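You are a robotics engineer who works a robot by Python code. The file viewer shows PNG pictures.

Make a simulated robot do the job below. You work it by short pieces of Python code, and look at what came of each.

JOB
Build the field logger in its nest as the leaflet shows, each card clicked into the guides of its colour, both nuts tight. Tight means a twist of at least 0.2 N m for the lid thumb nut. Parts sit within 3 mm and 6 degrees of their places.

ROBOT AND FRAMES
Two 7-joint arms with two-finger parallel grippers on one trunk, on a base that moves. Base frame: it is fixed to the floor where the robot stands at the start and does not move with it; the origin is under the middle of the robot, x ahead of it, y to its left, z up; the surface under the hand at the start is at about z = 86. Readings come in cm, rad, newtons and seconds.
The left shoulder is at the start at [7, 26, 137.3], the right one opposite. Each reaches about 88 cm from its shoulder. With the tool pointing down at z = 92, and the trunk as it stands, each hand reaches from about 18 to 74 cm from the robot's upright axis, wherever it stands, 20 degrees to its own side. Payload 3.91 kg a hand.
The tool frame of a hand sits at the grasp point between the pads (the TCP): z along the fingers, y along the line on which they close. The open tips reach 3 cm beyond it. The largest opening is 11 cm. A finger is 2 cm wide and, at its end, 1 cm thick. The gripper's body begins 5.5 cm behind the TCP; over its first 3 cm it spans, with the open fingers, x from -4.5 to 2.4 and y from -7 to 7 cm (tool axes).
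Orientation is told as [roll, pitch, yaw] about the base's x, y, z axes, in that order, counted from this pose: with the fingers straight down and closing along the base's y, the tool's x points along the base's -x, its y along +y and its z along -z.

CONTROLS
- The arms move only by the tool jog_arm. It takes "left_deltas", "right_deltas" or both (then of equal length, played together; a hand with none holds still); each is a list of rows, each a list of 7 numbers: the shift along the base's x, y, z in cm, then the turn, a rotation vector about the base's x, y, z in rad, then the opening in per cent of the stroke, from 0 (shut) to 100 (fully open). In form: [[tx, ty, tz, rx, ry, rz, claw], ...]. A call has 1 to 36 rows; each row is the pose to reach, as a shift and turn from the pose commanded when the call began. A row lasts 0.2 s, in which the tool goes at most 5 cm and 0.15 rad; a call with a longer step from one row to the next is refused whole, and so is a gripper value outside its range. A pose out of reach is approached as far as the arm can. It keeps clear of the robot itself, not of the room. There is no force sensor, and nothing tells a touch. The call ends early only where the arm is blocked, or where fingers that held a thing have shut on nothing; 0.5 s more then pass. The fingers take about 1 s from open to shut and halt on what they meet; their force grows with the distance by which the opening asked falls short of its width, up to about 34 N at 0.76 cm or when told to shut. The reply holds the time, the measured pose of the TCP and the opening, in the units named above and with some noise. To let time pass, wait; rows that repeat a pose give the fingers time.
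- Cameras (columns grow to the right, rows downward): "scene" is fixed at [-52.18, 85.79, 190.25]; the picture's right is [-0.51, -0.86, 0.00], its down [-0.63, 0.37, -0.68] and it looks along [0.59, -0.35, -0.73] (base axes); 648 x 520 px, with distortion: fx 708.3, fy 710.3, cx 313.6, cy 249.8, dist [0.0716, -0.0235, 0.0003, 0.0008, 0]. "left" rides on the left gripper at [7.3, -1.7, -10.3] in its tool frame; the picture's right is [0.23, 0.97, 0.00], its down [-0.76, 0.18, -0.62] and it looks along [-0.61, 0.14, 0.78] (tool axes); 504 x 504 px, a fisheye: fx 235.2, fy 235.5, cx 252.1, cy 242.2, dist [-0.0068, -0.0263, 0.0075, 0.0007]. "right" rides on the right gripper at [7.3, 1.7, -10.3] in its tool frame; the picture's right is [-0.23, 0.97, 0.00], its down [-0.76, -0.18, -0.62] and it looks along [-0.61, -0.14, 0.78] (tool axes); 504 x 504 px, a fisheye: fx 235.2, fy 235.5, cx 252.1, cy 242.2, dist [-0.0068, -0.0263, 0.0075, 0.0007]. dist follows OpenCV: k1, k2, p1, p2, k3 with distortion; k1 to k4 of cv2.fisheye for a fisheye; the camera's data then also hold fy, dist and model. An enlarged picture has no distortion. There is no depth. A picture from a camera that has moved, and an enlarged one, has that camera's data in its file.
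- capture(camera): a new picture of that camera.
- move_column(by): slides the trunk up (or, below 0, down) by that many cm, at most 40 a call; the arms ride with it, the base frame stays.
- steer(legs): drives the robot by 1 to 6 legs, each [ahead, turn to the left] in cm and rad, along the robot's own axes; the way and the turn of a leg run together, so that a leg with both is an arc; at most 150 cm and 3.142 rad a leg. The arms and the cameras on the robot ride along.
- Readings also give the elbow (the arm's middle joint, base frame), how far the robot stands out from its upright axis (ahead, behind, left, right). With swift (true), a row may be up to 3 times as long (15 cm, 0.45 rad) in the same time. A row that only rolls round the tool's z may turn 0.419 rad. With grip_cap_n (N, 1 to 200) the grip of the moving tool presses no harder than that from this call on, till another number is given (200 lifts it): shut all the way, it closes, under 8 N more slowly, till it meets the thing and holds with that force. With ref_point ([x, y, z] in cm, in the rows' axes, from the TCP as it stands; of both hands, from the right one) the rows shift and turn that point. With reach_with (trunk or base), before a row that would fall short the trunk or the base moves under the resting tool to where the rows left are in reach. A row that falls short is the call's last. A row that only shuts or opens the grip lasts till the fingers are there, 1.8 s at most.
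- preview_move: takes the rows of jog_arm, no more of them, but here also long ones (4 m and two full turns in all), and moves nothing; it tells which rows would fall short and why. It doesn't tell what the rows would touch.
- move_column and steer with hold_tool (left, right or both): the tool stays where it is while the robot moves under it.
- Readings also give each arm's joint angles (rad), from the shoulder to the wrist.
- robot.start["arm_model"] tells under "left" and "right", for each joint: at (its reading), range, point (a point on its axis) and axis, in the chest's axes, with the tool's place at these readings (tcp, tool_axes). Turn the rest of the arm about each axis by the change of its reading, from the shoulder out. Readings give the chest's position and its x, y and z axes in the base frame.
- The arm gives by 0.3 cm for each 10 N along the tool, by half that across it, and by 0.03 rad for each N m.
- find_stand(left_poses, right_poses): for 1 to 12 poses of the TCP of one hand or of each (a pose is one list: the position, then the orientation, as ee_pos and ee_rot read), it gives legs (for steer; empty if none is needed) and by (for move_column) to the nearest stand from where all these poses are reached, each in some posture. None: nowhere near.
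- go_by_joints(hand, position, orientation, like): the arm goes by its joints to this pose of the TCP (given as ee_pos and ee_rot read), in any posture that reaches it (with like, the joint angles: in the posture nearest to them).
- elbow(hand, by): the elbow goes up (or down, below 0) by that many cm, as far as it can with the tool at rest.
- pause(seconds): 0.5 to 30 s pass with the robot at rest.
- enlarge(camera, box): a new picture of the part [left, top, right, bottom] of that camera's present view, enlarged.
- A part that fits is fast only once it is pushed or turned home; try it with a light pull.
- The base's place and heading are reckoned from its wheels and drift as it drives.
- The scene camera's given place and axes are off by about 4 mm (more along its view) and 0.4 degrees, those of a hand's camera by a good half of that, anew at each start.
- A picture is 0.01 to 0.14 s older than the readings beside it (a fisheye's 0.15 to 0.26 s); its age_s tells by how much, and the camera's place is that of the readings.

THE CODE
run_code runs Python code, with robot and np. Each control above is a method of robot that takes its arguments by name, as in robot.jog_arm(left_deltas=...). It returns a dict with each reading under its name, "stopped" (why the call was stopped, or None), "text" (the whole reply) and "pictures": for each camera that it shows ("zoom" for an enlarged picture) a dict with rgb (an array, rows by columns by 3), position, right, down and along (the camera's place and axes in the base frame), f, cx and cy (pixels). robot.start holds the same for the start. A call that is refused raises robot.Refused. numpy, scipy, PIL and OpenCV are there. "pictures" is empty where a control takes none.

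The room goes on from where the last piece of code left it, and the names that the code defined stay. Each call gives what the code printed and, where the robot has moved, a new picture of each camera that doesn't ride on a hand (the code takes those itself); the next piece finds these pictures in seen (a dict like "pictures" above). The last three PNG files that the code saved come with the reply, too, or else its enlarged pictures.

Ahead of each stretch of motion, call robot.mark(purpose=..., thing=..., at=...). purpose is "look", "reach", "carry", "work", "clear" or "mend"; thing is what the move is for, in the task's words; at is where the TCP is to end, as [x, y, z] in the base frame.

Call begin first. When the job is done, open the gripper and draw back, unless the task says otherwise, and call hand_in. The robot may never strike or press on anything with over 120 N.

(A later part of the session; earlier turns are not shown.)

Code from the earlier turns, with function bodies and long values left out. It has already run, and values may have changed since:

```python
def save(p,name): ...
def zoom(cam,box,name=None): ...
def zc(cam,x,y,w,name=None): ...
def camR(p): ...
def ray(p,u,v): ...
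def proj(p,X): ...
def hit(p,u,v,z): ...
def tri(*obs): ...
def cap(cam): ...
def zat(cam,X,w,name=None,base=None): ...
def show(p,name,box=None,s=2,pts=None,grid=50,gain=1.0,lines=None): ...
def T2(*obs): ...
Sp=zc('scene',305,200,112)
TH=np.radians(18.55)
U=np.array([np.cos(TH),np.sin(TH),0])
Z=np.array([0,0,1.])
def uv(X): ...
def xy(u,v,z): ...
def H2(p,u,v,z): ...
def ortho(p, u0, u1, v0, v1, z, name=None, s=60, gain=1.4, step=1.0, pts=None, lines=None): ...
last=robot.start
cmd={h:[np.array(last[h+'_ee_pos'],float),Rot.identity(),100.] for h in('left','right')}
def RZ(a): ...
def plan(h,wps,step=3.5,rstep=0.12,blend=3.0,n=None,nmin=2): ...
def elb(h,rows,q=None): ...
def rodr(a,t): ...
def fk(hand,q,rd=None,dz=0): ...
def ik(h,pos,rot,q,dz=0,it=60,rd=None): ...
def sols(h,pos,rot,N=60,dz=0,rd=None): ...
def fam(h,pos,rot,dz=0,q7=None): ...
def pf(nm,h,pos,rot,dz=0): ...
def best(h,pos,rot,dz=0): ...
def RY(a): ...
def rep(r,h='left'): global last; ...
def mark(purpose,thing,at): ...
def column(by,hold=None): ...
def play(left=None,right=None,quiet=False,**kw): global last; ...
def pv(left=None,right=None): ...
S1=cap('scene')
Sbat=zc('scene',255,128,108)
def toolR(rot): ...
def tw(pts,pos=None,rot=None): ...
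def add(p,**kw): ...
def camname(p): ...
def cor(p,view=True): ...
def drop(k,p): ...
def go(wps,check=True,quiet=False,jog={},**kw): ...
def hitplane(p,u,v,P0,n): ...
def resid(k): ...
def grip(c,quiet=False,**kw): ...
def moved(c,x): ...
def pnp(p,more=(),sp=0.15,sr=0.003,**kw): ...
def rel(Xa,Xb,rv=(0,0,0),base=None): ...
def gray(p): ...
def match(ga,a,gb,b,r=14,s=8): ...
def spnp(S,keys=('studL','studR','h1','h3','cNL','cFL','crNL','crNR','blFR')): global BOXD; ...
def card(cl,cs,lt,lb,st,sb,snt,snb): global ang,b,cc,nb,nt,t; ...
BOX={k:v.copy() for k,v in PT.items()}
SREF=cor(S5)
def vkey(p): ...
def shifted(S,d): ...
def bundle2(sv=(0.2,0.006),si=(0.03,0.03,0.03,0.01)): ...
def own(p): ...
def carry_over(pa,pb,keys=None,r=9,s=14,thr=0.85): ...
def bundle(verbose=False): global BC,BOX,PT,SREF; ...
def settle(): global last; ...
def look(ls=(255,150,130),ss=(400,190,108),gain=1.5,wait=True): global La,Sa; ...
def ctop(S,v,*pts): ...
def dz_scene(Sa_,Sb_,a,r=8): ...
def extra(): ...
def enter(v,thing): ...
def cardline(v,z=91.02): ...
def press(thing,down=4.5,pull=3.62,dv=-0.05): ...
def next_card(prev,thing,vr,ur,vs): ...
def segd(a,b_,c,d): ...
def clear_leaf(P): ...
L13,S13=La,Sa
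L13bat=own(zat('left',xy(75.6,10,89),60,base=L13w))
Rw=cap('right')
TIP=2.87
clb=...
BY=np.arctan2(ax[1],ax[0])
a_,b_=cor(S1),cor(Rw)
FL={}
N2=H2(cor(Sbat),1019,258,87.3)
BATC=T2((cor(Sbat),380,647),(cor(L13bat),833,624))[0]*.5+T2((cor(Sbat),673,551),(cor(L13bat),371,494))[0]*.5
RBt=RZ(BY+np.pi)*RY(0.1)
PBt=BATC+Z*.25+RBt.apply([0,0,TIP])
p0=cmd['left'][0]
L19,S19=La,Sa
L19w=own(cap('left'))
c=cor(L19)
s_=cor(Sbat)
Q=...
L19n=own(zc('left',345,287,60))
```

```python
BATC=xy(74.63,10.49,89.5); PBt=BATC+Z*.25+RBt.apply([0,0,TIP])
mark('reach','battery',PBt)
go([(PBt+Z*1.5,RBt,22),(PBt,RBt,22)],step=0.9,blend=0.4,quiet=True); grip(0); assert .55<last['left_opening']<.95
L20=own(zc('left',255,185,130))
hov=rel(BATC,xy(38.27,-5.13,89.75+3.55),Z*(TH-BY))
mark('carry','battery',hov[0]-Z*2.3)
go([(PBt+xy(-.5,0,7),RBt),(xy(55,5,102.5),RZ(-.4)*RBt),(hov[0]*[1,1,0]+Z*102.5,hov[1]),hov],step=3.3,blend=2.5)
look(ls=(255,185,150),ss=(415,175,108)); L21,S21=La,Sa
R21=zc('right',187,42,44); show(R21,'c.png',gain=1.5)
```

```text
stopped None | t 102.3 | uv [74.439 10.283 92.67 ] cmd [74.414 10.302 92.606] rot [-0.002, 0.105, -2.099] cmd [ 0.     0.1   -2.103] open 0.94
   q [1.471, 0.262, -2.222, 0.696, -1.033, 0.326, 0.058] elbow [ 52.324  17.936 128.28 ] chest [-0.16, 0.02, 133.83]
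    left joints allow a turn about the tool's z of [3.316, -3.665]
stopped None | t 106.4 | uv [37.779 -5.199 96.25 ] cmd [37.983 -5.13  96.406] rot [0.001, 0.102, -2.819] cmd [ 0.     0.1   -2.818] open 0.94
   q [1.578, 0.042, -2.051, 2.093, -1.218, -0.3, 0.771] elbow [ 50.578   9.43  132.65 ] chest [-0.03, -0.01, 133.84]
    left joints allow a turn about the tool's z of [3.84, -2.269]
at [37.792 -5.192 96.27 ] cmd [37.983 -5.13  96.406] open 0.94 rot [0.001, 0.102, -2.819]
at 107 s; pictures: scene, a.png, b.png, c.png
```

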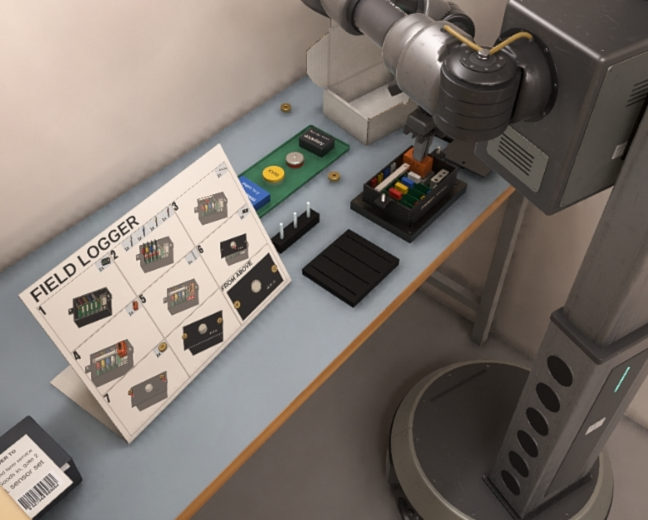

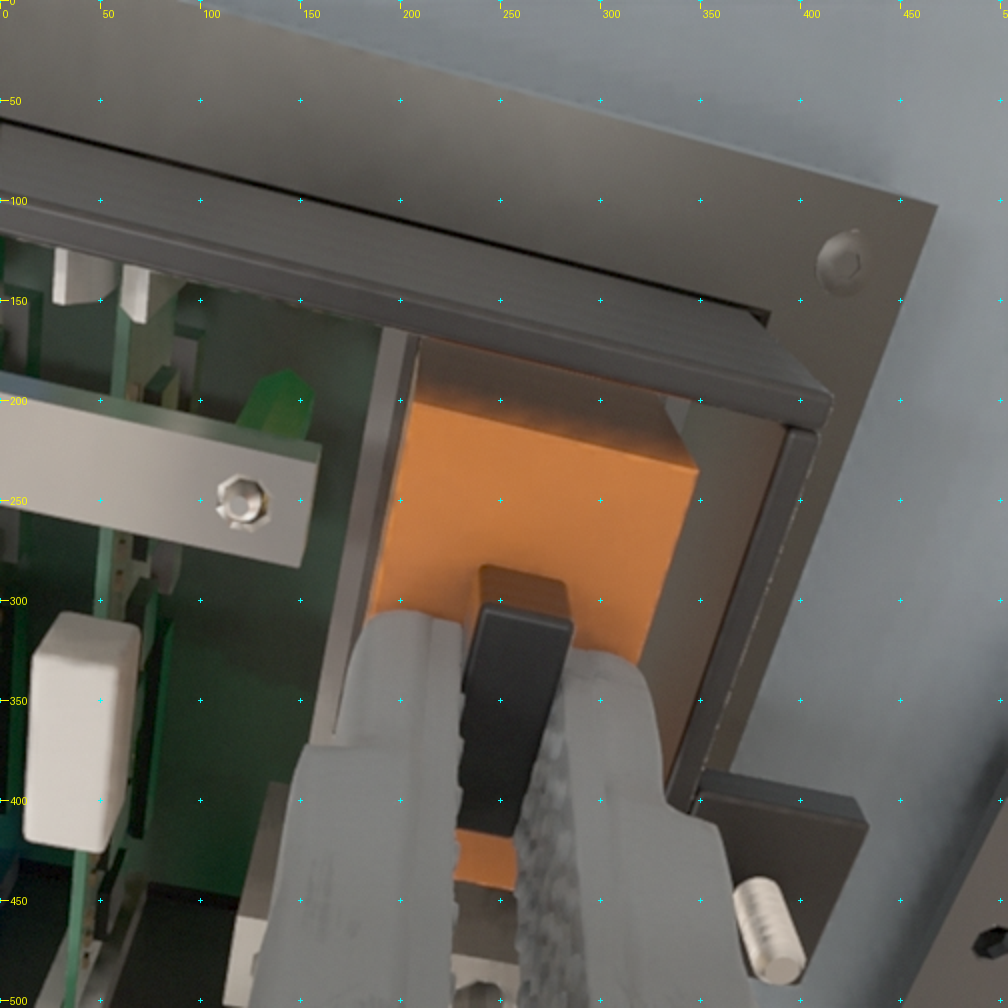

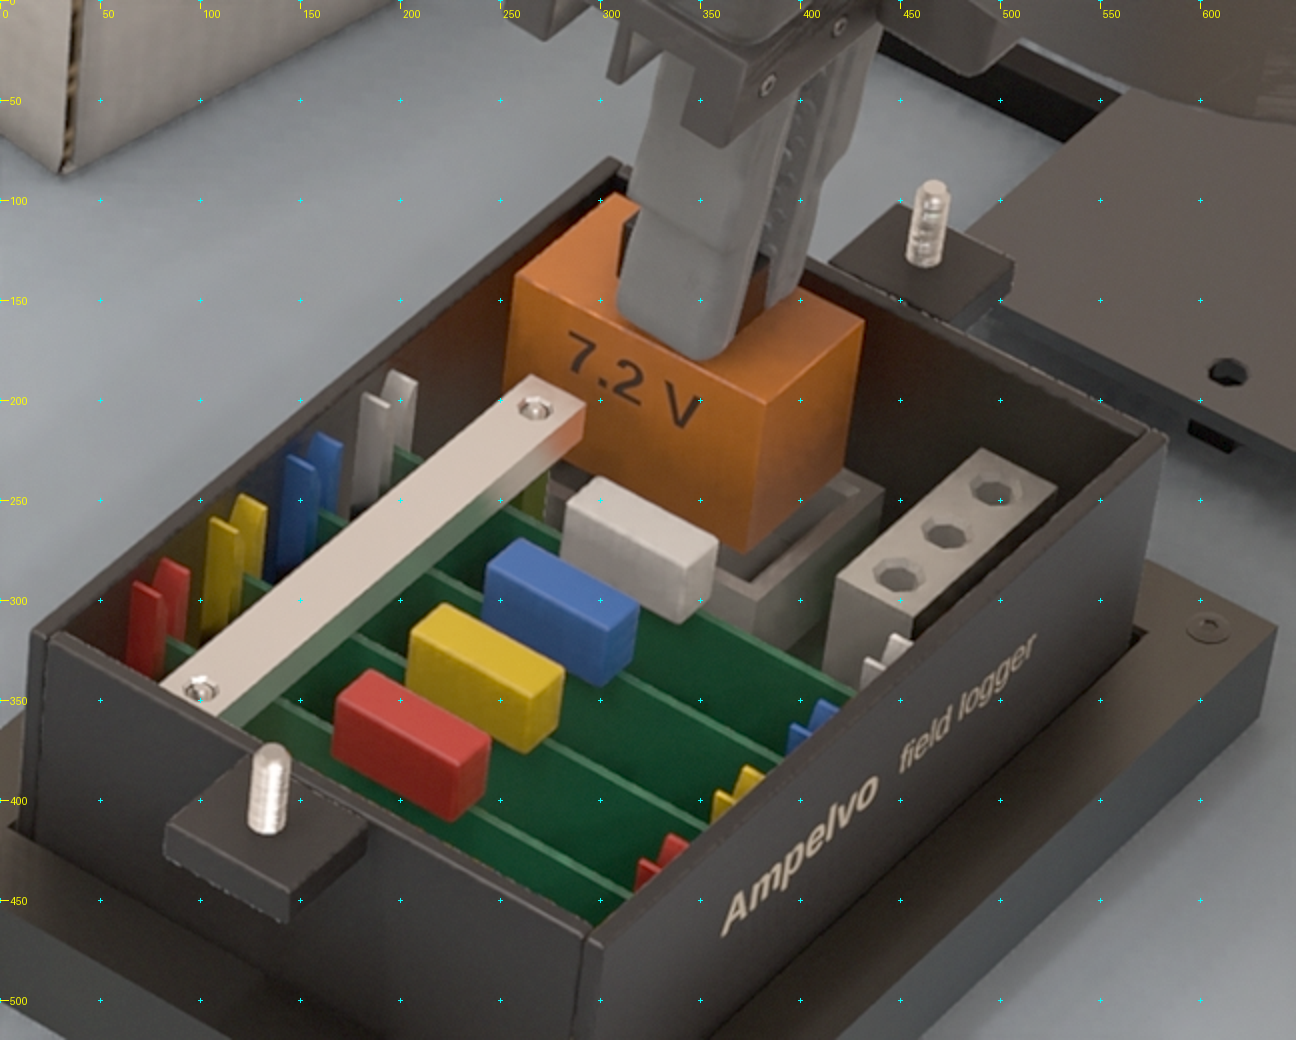

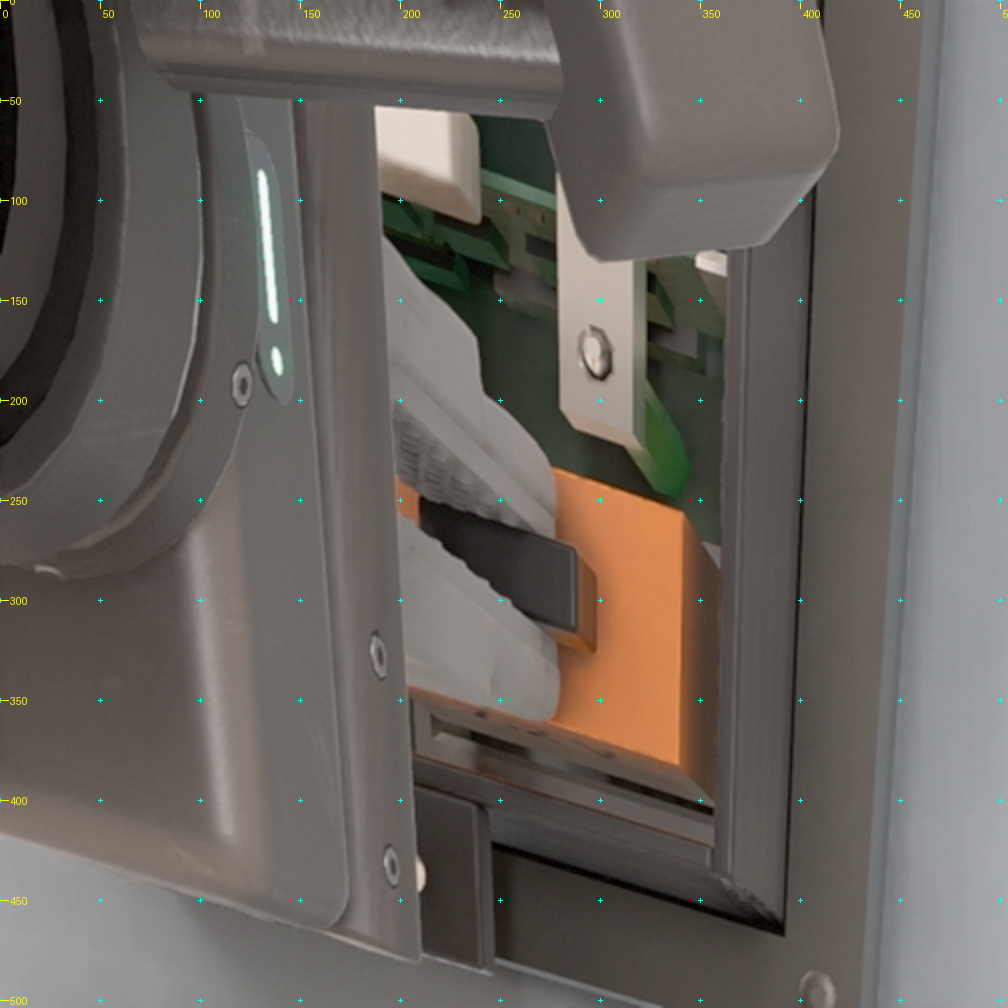

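```python
cs=spnp(S21)
cl=pnp(L21,postR=(239,506),gwL=(58,304),gwR=(139,322),cFR=(833,396),studR=(781,970),blFL=(235,914),blNL=(223,1005))
A,e=T2((cl,412,402),(cs,516,275)); B,e2=T2((cl,698,469),(cs,616,192)); print(uv(A),e,uv(B),e2)
z=(A[2]+B[2])/2; C,Dn=H2(cs,765,404,z),H2(cs,865,321,z); print(uv(C),uv(Dn),'centre',uv((A+B+C+Dn)/4))
print('near edge',uv(H2(cl,460,881,z)),uv(H2(cl,512,890,z)),'bottom NL',uv(H2(cs,746,553,z-3.55)))
print('cradle',uv(H2(cs,755,583,89.155)),uv(H2(cs,861,491,89.155)))
```

```text
box moved du,dv,dyaw [ 0.068  0.078 -0.   ] ['h1', 'crNR', 'blFR'] rms px 0.07802220405813232
pnp left shift uv [-0.218 -0.106 -0.243] rot [-1.818  2.233 -1.677] res [-2.5 -0.9  1.3 -1.5  0.2 -0.8 -1.3  2.5  0.3 -0.8  2.4  2.3  0.1 -0.3]
[40.962 -3.737 93.021] [0.007 0.007] [40.959 -6.731 93.059] [0.021 0.021]
[35.605 -3.725 93.04 ] [35.566 -6.727 93.04 ] centre [38.273 -5.23  93.04 ]
near edge [35.566 -5.419 93.04 ] [35.574 -6.073 93.04 ] bottom NL [35.625 -3.878 89.49 ]
cradle [35.234 -3.661 89.155] [35.227 -6.948 89.155]
at 107 s; pictures: none, as the robot has not moved
```

```python
mark('carry','battery',cmd['left'][0]+xy(-.1,-.02,-2.05))
play([[*xy(-.1,-.02,z),0,0,0,0] for z in(-.05,-.25,-.55,-.9,-1.3,-1.7,-2.0,-2.2,-2.35)],quiet=True)
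look(ls=(255,185,150),ss=(415,175,108)); L22,S22=La,Sa
```

```text
at [37.76  -5.161 94.07 ] cmd [37.883 -5.15  94.056] open 0.94 rot [0.001, 0.098, -2.816]
at 109 s; pictures: scene, a.png, b.png
```

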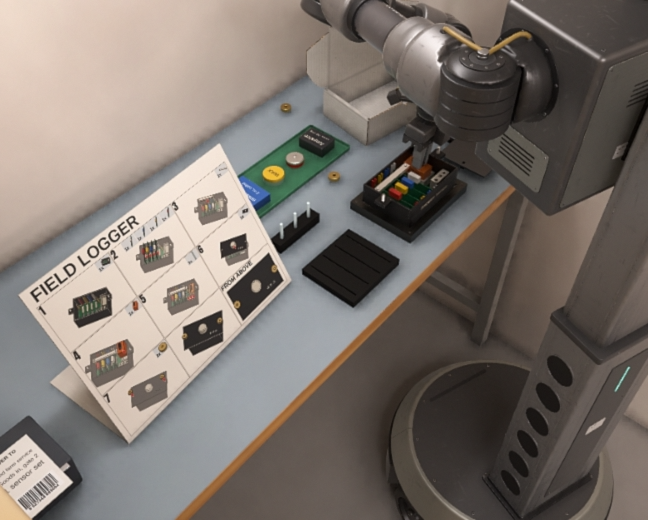

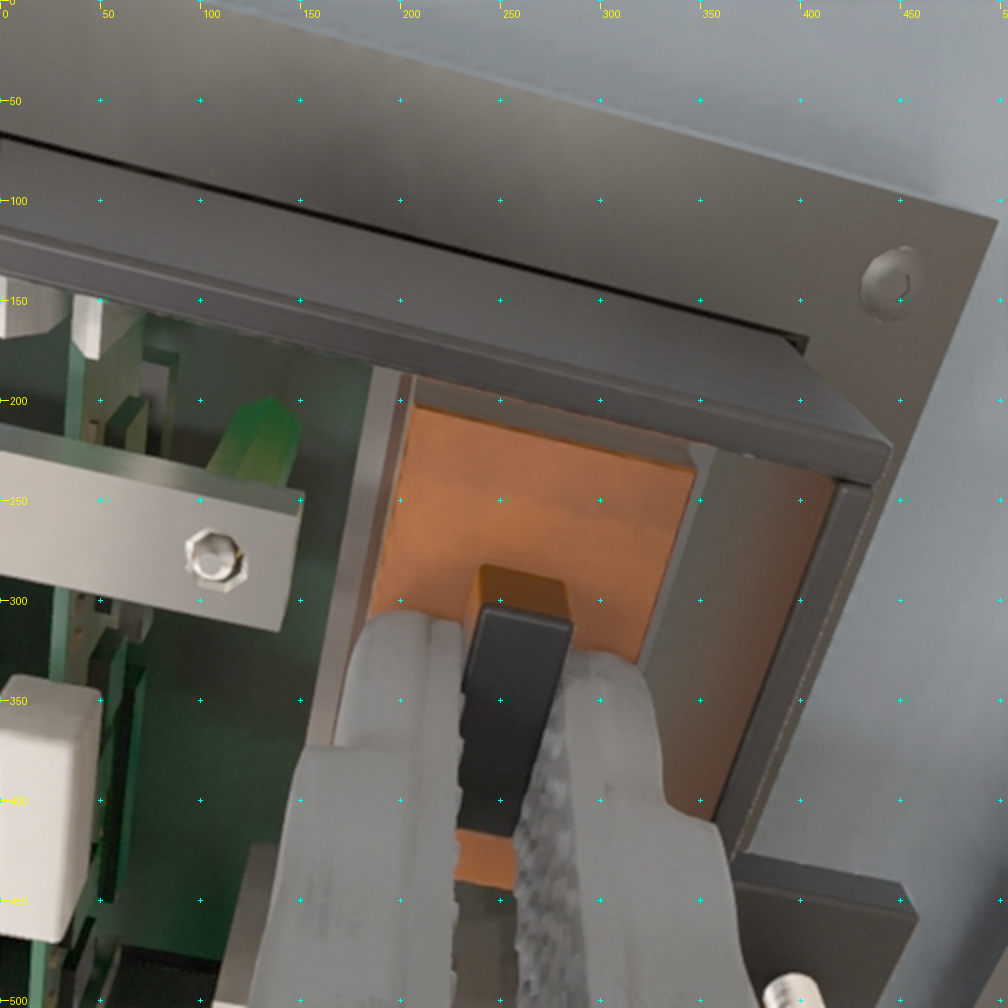

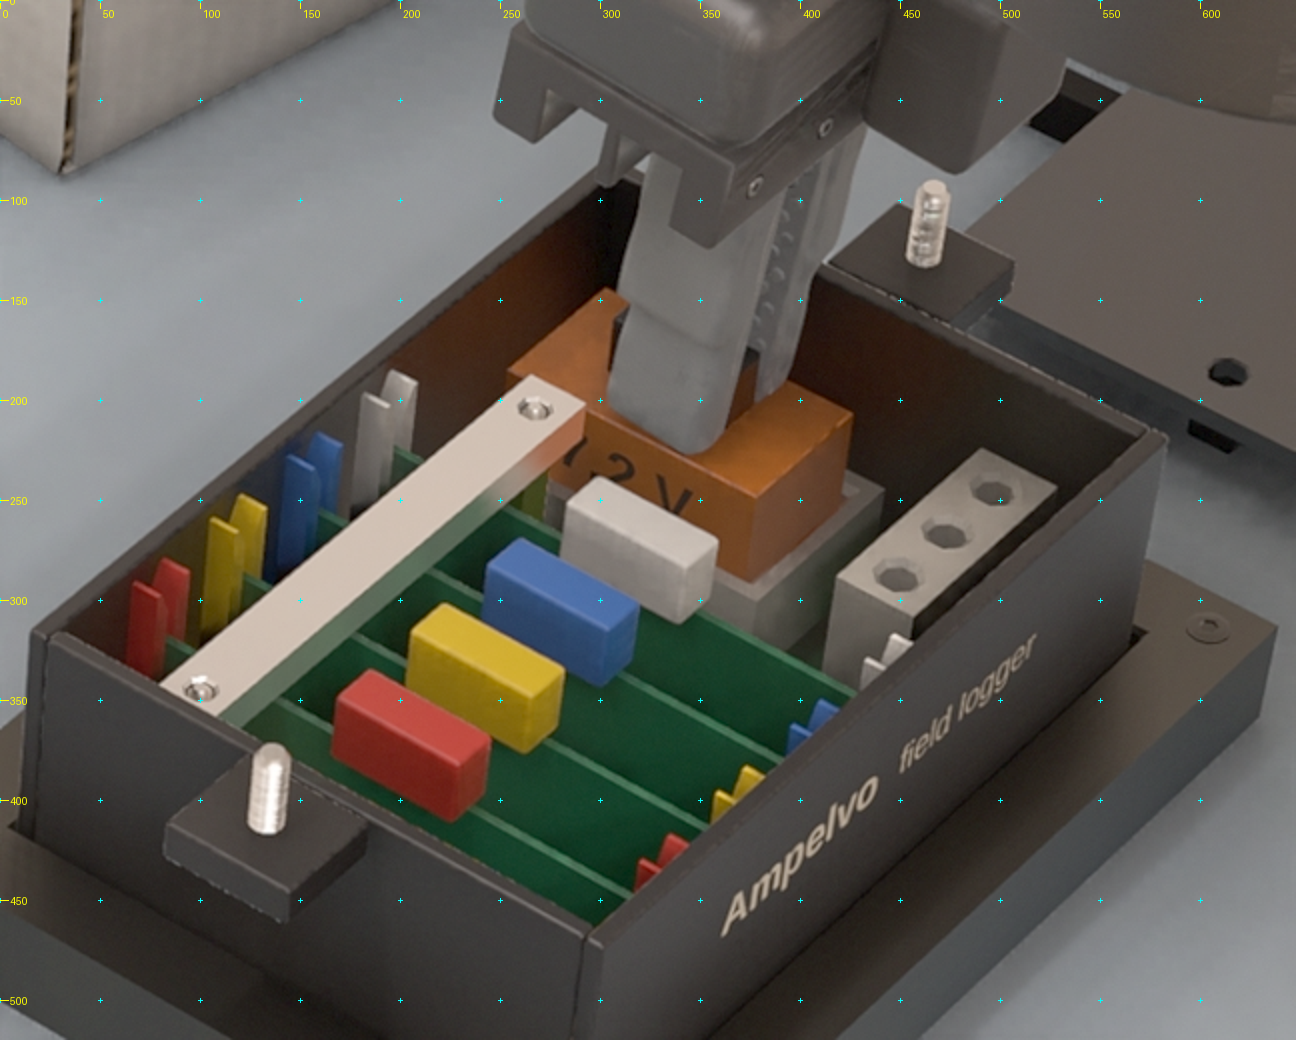

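```python
mark('work','battery',cmd['left'][0])
play([[0,0,z,0,0,0,0] for z in(-.3,-.55,-.55,-.2,0.1)],quiet=True)
look(ls=(255,185,150),ss=(415,175,108))
dz_scene(S22,Sa,(757,497)); dz_scene(S22,Sa,(851,415))
show(Sa,'a.png',box=(200,100,500,330),s=3,gain=1.4)
import os; os.remove('b.png')
c=cor(Sp); P1=PT['p1']; print('holder top',uv(hitplane(c,686,706,P1,U)),'dia',np.linalg.norm(H2(c,667,552,P1[2])-H2(c,702,552,P1[2])),'holder foot',uv(H2(c,817,679,88.3)),uv(H2(c,817,772,86)))
print('hole mouth',np.linalg.norm(H2(clb,182,865,91.14)-H2(clb,249,870,91.14)),'bore',np.linalg.norm(H2(clb,192,862,91.0)-H2(clb,237,866,91.0)))
```

```text
at [37.763 -5.183 94.07 ] cmd [37.883 -5.15  94.156] open 0.94 rot [0.001, 0.096, -2.818]
moved px [ 0.146 -0.18 ] score 0.99427086 (1 cm down = 21.5 px)
moved px [ 0.143 -0.128] score 0.99770033 (1 cm down = 21.5 px)
holder top [47.367 19.978 88.185] dia 0.6082914774586667 holder foot [45.984 18.025 88.3  ] [45.955 18.036 86.   ]
hole mouth 1.0195272700853728 bore 0.6912674820301321
at 111 s; pictures: scene, a.png
```

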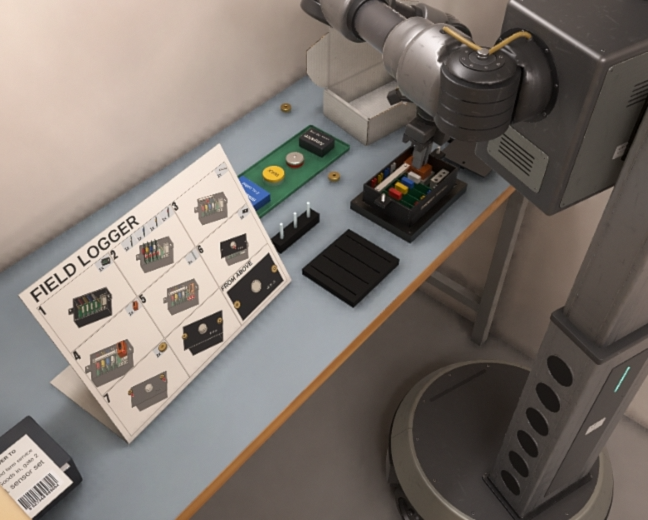

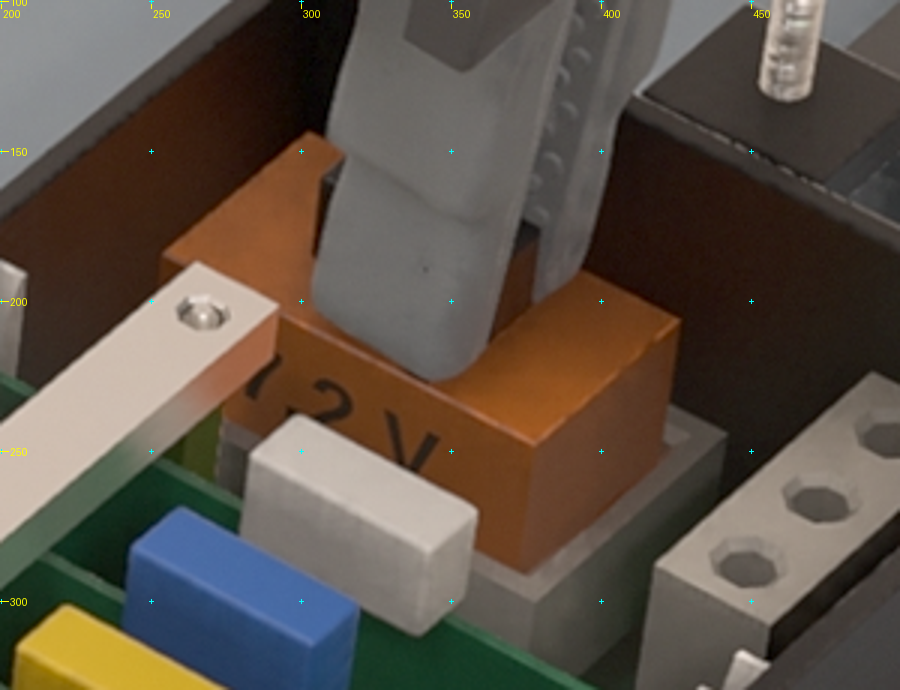

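```python
mark('clear','battery',cmd['left'][0]+Z*4)
play([[0,0,0.05,0,0,0,13]]*2,quiet=True); assert last['left_opening']>1.25
RP=RZ(TH+np.pi/2); p0=cmd['left'][0]
def pipe_pose(k): return PT[k]+xy(0.03,0.3,-1.4+TIP)
PP=pipe_pose('p1')
mark('reach','light pipe',PP)
go([(p0+Z*2,None,13),(p0+Z*5.5,None,16),(PP+xy(-1,-2,5.5),RP,18),(PP+Z*3,RP,18),(PP+Z*1.7,RP,18)],step=3.2,blend=2)
look(ls=(255,195,110),ss=(305,205,108)); L23,S23=La,Sa
```

```text
stopped None | t 116.4 | uv [47.444 20.396 95.21 ] cmd [47.397 20.302 95.138] rot [0.001, -0.004, 1.899] cmd [0.    0.    1.895] open 1.99
   q [1.597, 0.904, -2.143, 2.154, -1.091, -0.279, -1.639] elbow [ 47.95   41.048 132.76 ] chest [0.03, 0.03, 133.85]
    left joints allow a turn about the tool's z of [1.396, -4.538]
at [47.478 20.406 95.16 ] cmd [47.397 20.302 95.138] open 1.99 rot [0.0, -0.004, 1.899]
at 117 s; pictures: scene, a.png, b.png
```

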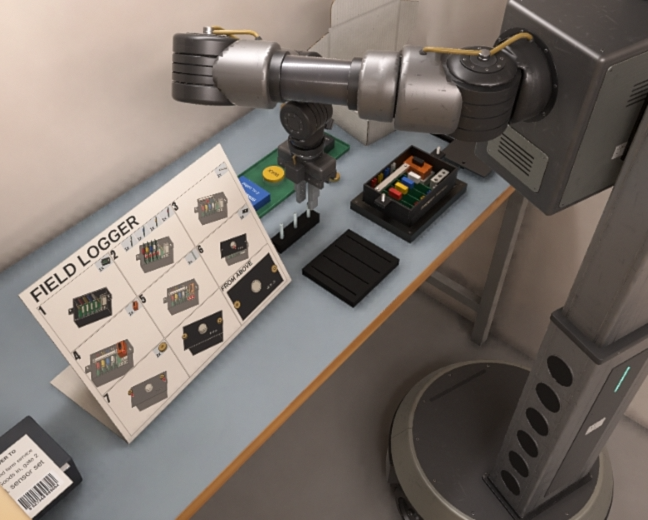

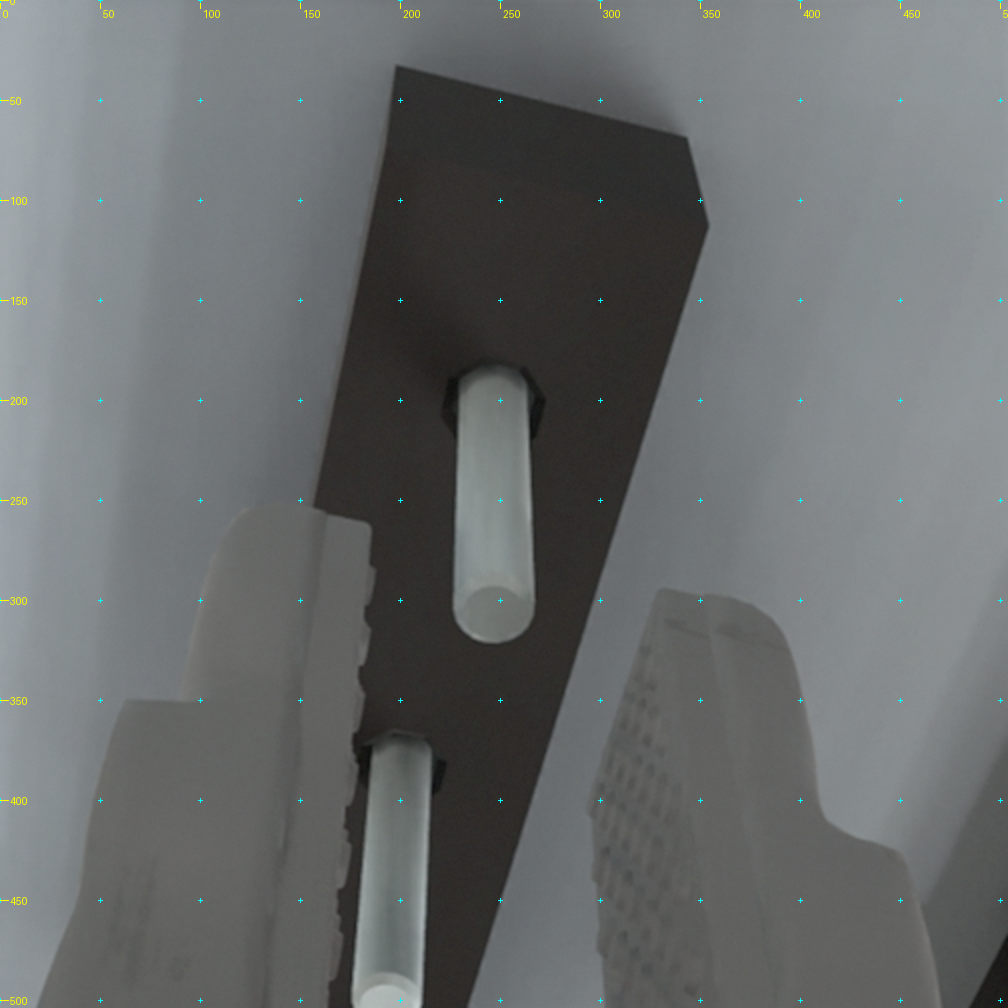

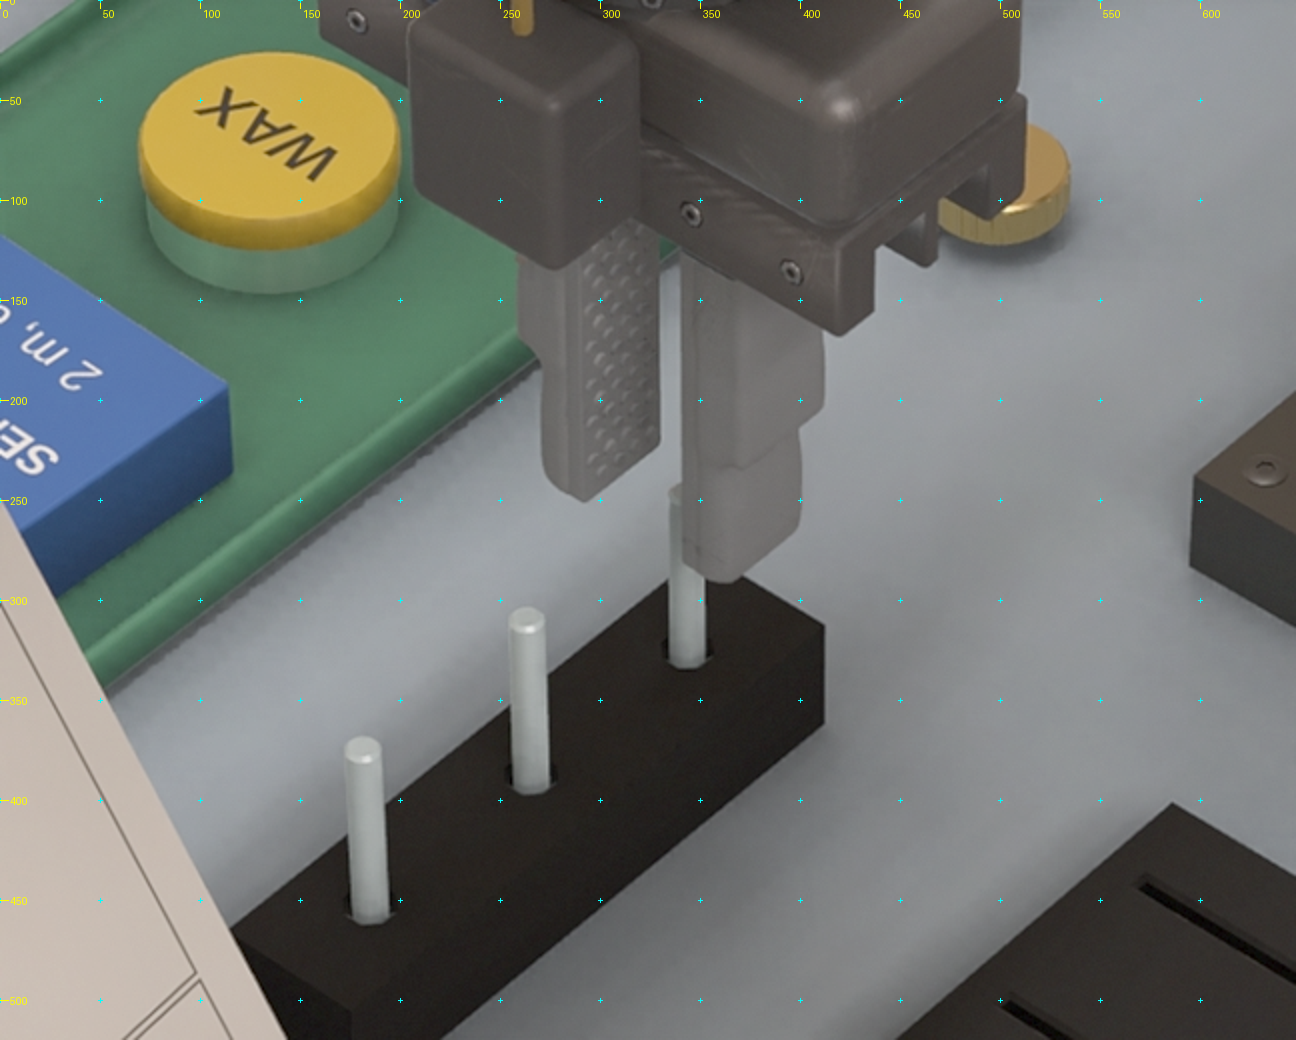

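```python
top=H2(cor(L23),494,614,91.97); print(uv(top),uv(H2(cor(L23),494,405,88.2)))
POFF=top-PT['p1']; assert np.linalg.norm(POFF)<0.4
def take_pipe(k):
    global PP
    PP=PT[k]+POFF+xy(0,0.3,-1.4+TIP)
    return PP
def carry_pipe(k,h,zb=91.75,off=(0.12,0.15)):
    bot=(PT[k]+POFF)*[1,1,0]+Z*86.1
    hov=rel(bot,BOX[h]*[1,1,0]+xy(*off,zb))
    mark('carry','light pipe',hov[0]-Z*4.3)
    go([(cmd['left'][0]+Z*4.5,RP),(xy(42,13,103),RP),(hov[0]*[1,1,0]+xy(.7,2,102.5),RP),hov],step=3.2,blend=1.8,quiet=True)
    look(ls=(255,165,100),ss=(425,175,108))
go([(take_pipe('p1'),RP,18)],step=0.9,quiet=True); grip(0,grip_cap_n=20); assert .35<last['left_opening']<.7
carry_pipe('p1','h3'); L24,S24=La,Sa
```

```text
[47.447 20.042 91.97 ] [47.442 20.012 88.2  ]
stopped None | t 119.3 | uv [47.561 20.368 93.4  ] cmd [47.447 20.342 93.44 ] rot [0.001, -0.002, 1.899] cmd [0.    0.    1.895] open 0.48
   q [1.552, 0.892, -2.143, 2.112, -1.059, -0.302, -1.669] elbow [ 48.155  40.747 131.54 ] chest [0.02, 0.08, 133.85]
    left joints allow a turn about the tool's z of [1.396, -4.712]
at [32.442 -6.235 99.06 ] cmd [32.494 -6.006 99.09 ] open 0.48 rot [0.001, -0.002, 1.899]
at 123 s; pictures: scene, a.png, b.png
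```

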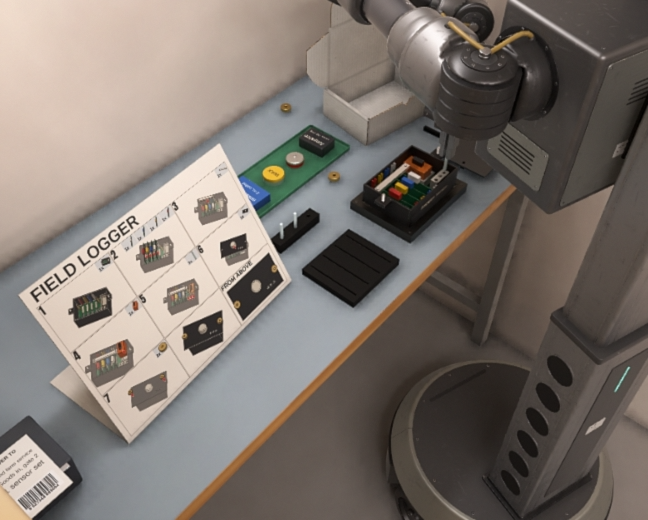

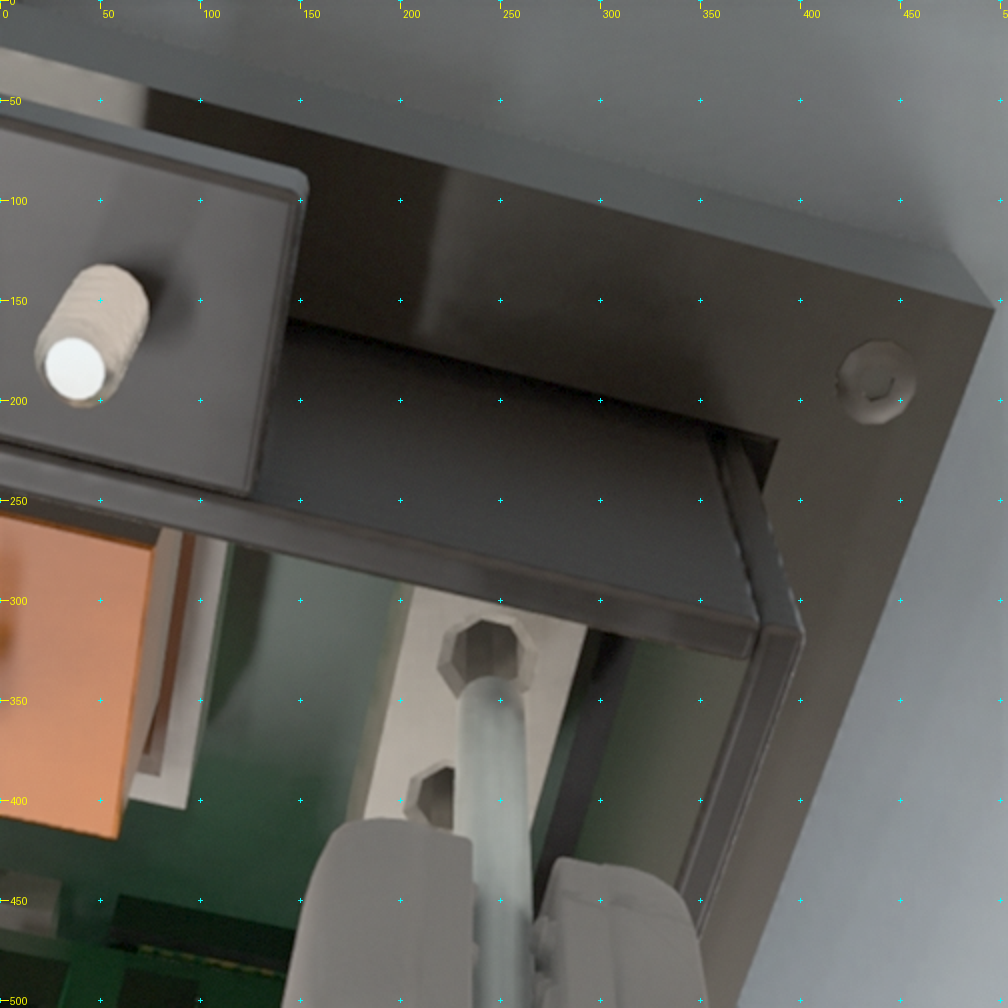

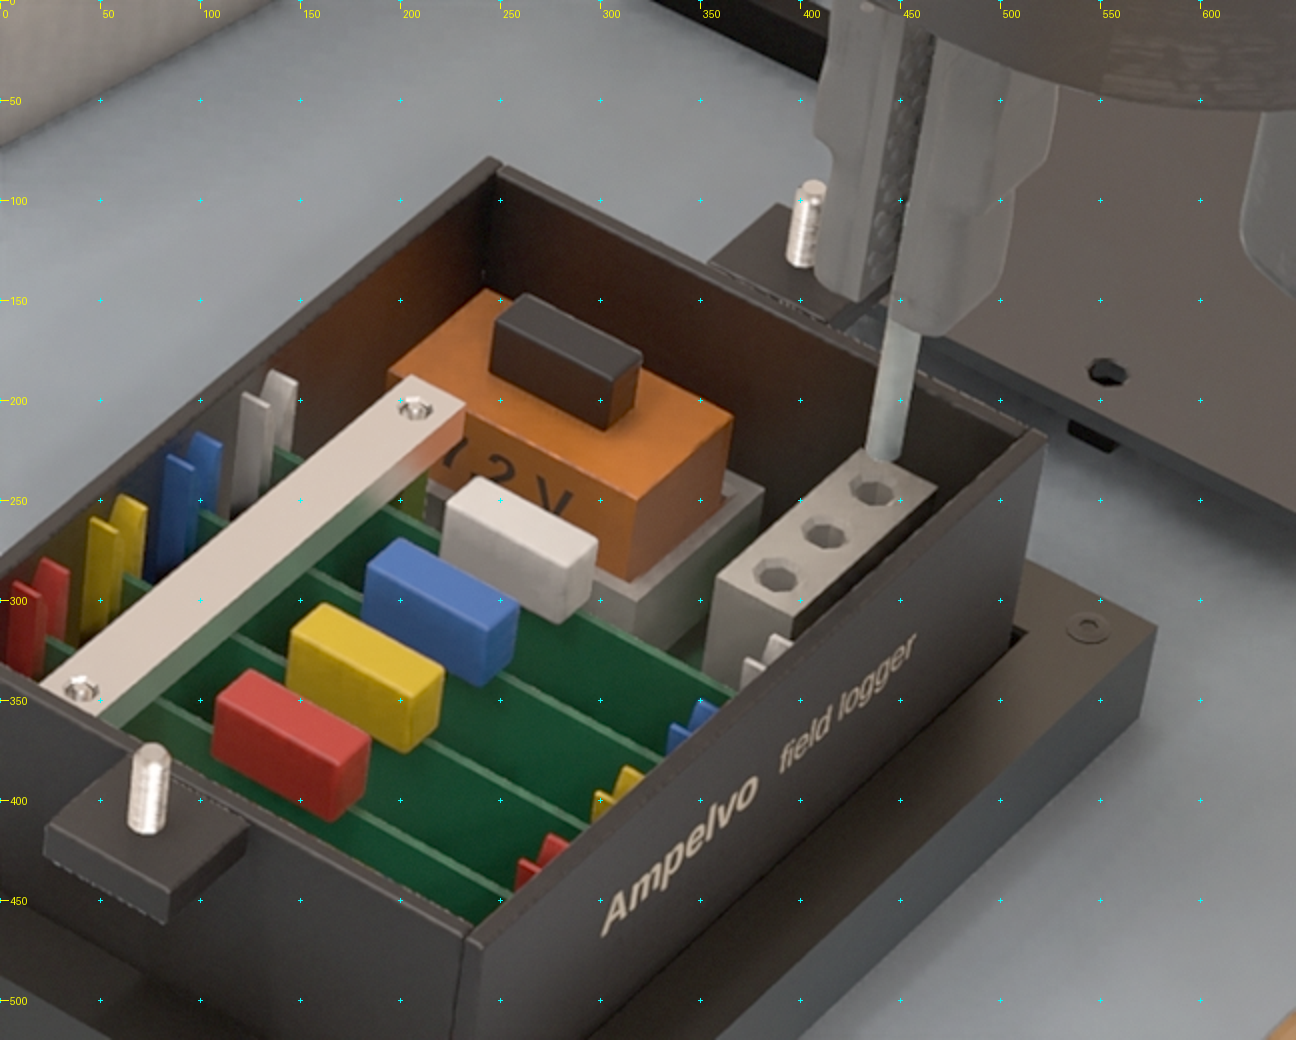

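```python
def axis(cl,cs,l0,l1,s0,s1):
    Q=lambda p,a:ray(p,(a[0]+.5)/2-.5,(a[1]+.5)/2-.5)[1]
    n1=np.cross(Q(cl,l0),Q(cl,l1)); n2=np.cross(Q(cs,s0),Q(cs,s1)); d=np.cross(n1,n2); d/=d[2]
    X,e=T2((cl,*l0),(cs,*s0)); print('end',uv(X),e,'lean du/dz,dv/dz',uv(d)[:2]); return X,d
SREF0=SREF; SREF=spnp(S13)
cs=spnp(S24,keys=('h1','h2','h3','cNL','cNR','cFR','blNR','blFL','gyL','gwL'))
cl=pnp(L24,studR=(75,369),h3=(487,659),h2=(451,798),cNR=(805,632),crNL=(186,809))
X,d=axis(cl,cs,(491,707),(504,1000),(883,448),(904,330)); print('hole',uv(BOX['h3']),uv(H2(cl,487,659,91.135)),uv(H2(cs,875,490,91.135)))
show(cl,'a.png',box=(190,290,310,420),s=7,grid=20,gain=1.3,pts=[X,X+Z*2,BOX['h3']]); show(cs,'b.png',box=(400,150,490,270),s=8,grid=20,gain=1.3,pts=[X,X+Z*2.5,BOX['h3']])
```

```text
box moved du,dv,dyaw [ 0.065  0.051 -0.001] ['h1', 'h3', 'cFL', 'crNL', 'crNR', 'blFR'] rms px 0.1558513342069796
box moved du,dv,dyaw [ 0.066  0.071 -0.001] ['h1', 'h2', 'h3', 'cNL', 'cFR', 'blNR', 'blFL', 'gyL', 'gwL'] rms px 0.15828309180810285
pnp left shift uv [-0.183 -0.333 -0.165] rot [ 5.814  1.224 -3.736] res [ 1.9 -2.2  1.2  0.3  0.8  6.5 -3.  -2.5 -1.1 -1.3]
end [32.341 -6.445 92.115] [0.008 0.008] lean du/dz,dv/dz [-0.033  0.063]
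hole [32.374 -6.456 91.125] [32.386 -6.461 91.135] [32.349 -6.455 91.135]
at 123 s; pictures: a.png, b.png
```

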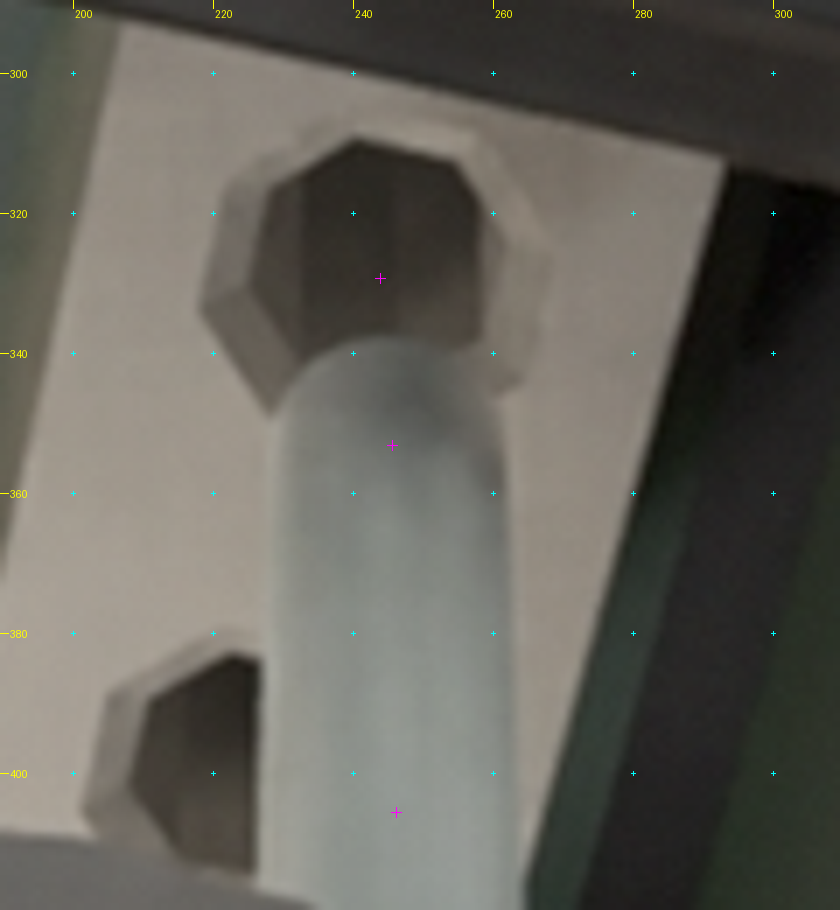

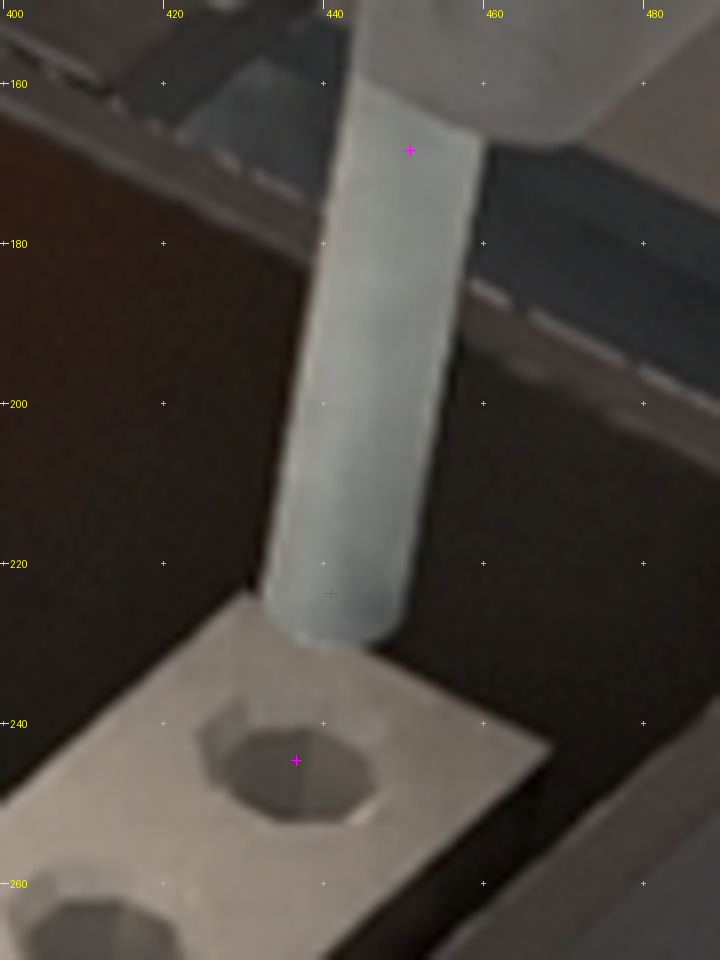

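```python
mark('carry','light pipe',cmd['left'][0]+xy(.03,0,-4.4))
play([[*xy(.03,-.01,z),0,0,0,0] for z in(-.3,-.65,-.95,-1.25,-1.6,-2.0)],quiet=True)
look(ls=(255,185,100),ss=(425,175,108)); L25,S25=La,Sa
```

```text
at [32.521 -6.061 96.98 ] cmd [32.524 -6.016 97.09 ] open 0.48 rot [0.0, 0.003, 1.896]
at 125 s; pictures: scene, a.png, b.png
```

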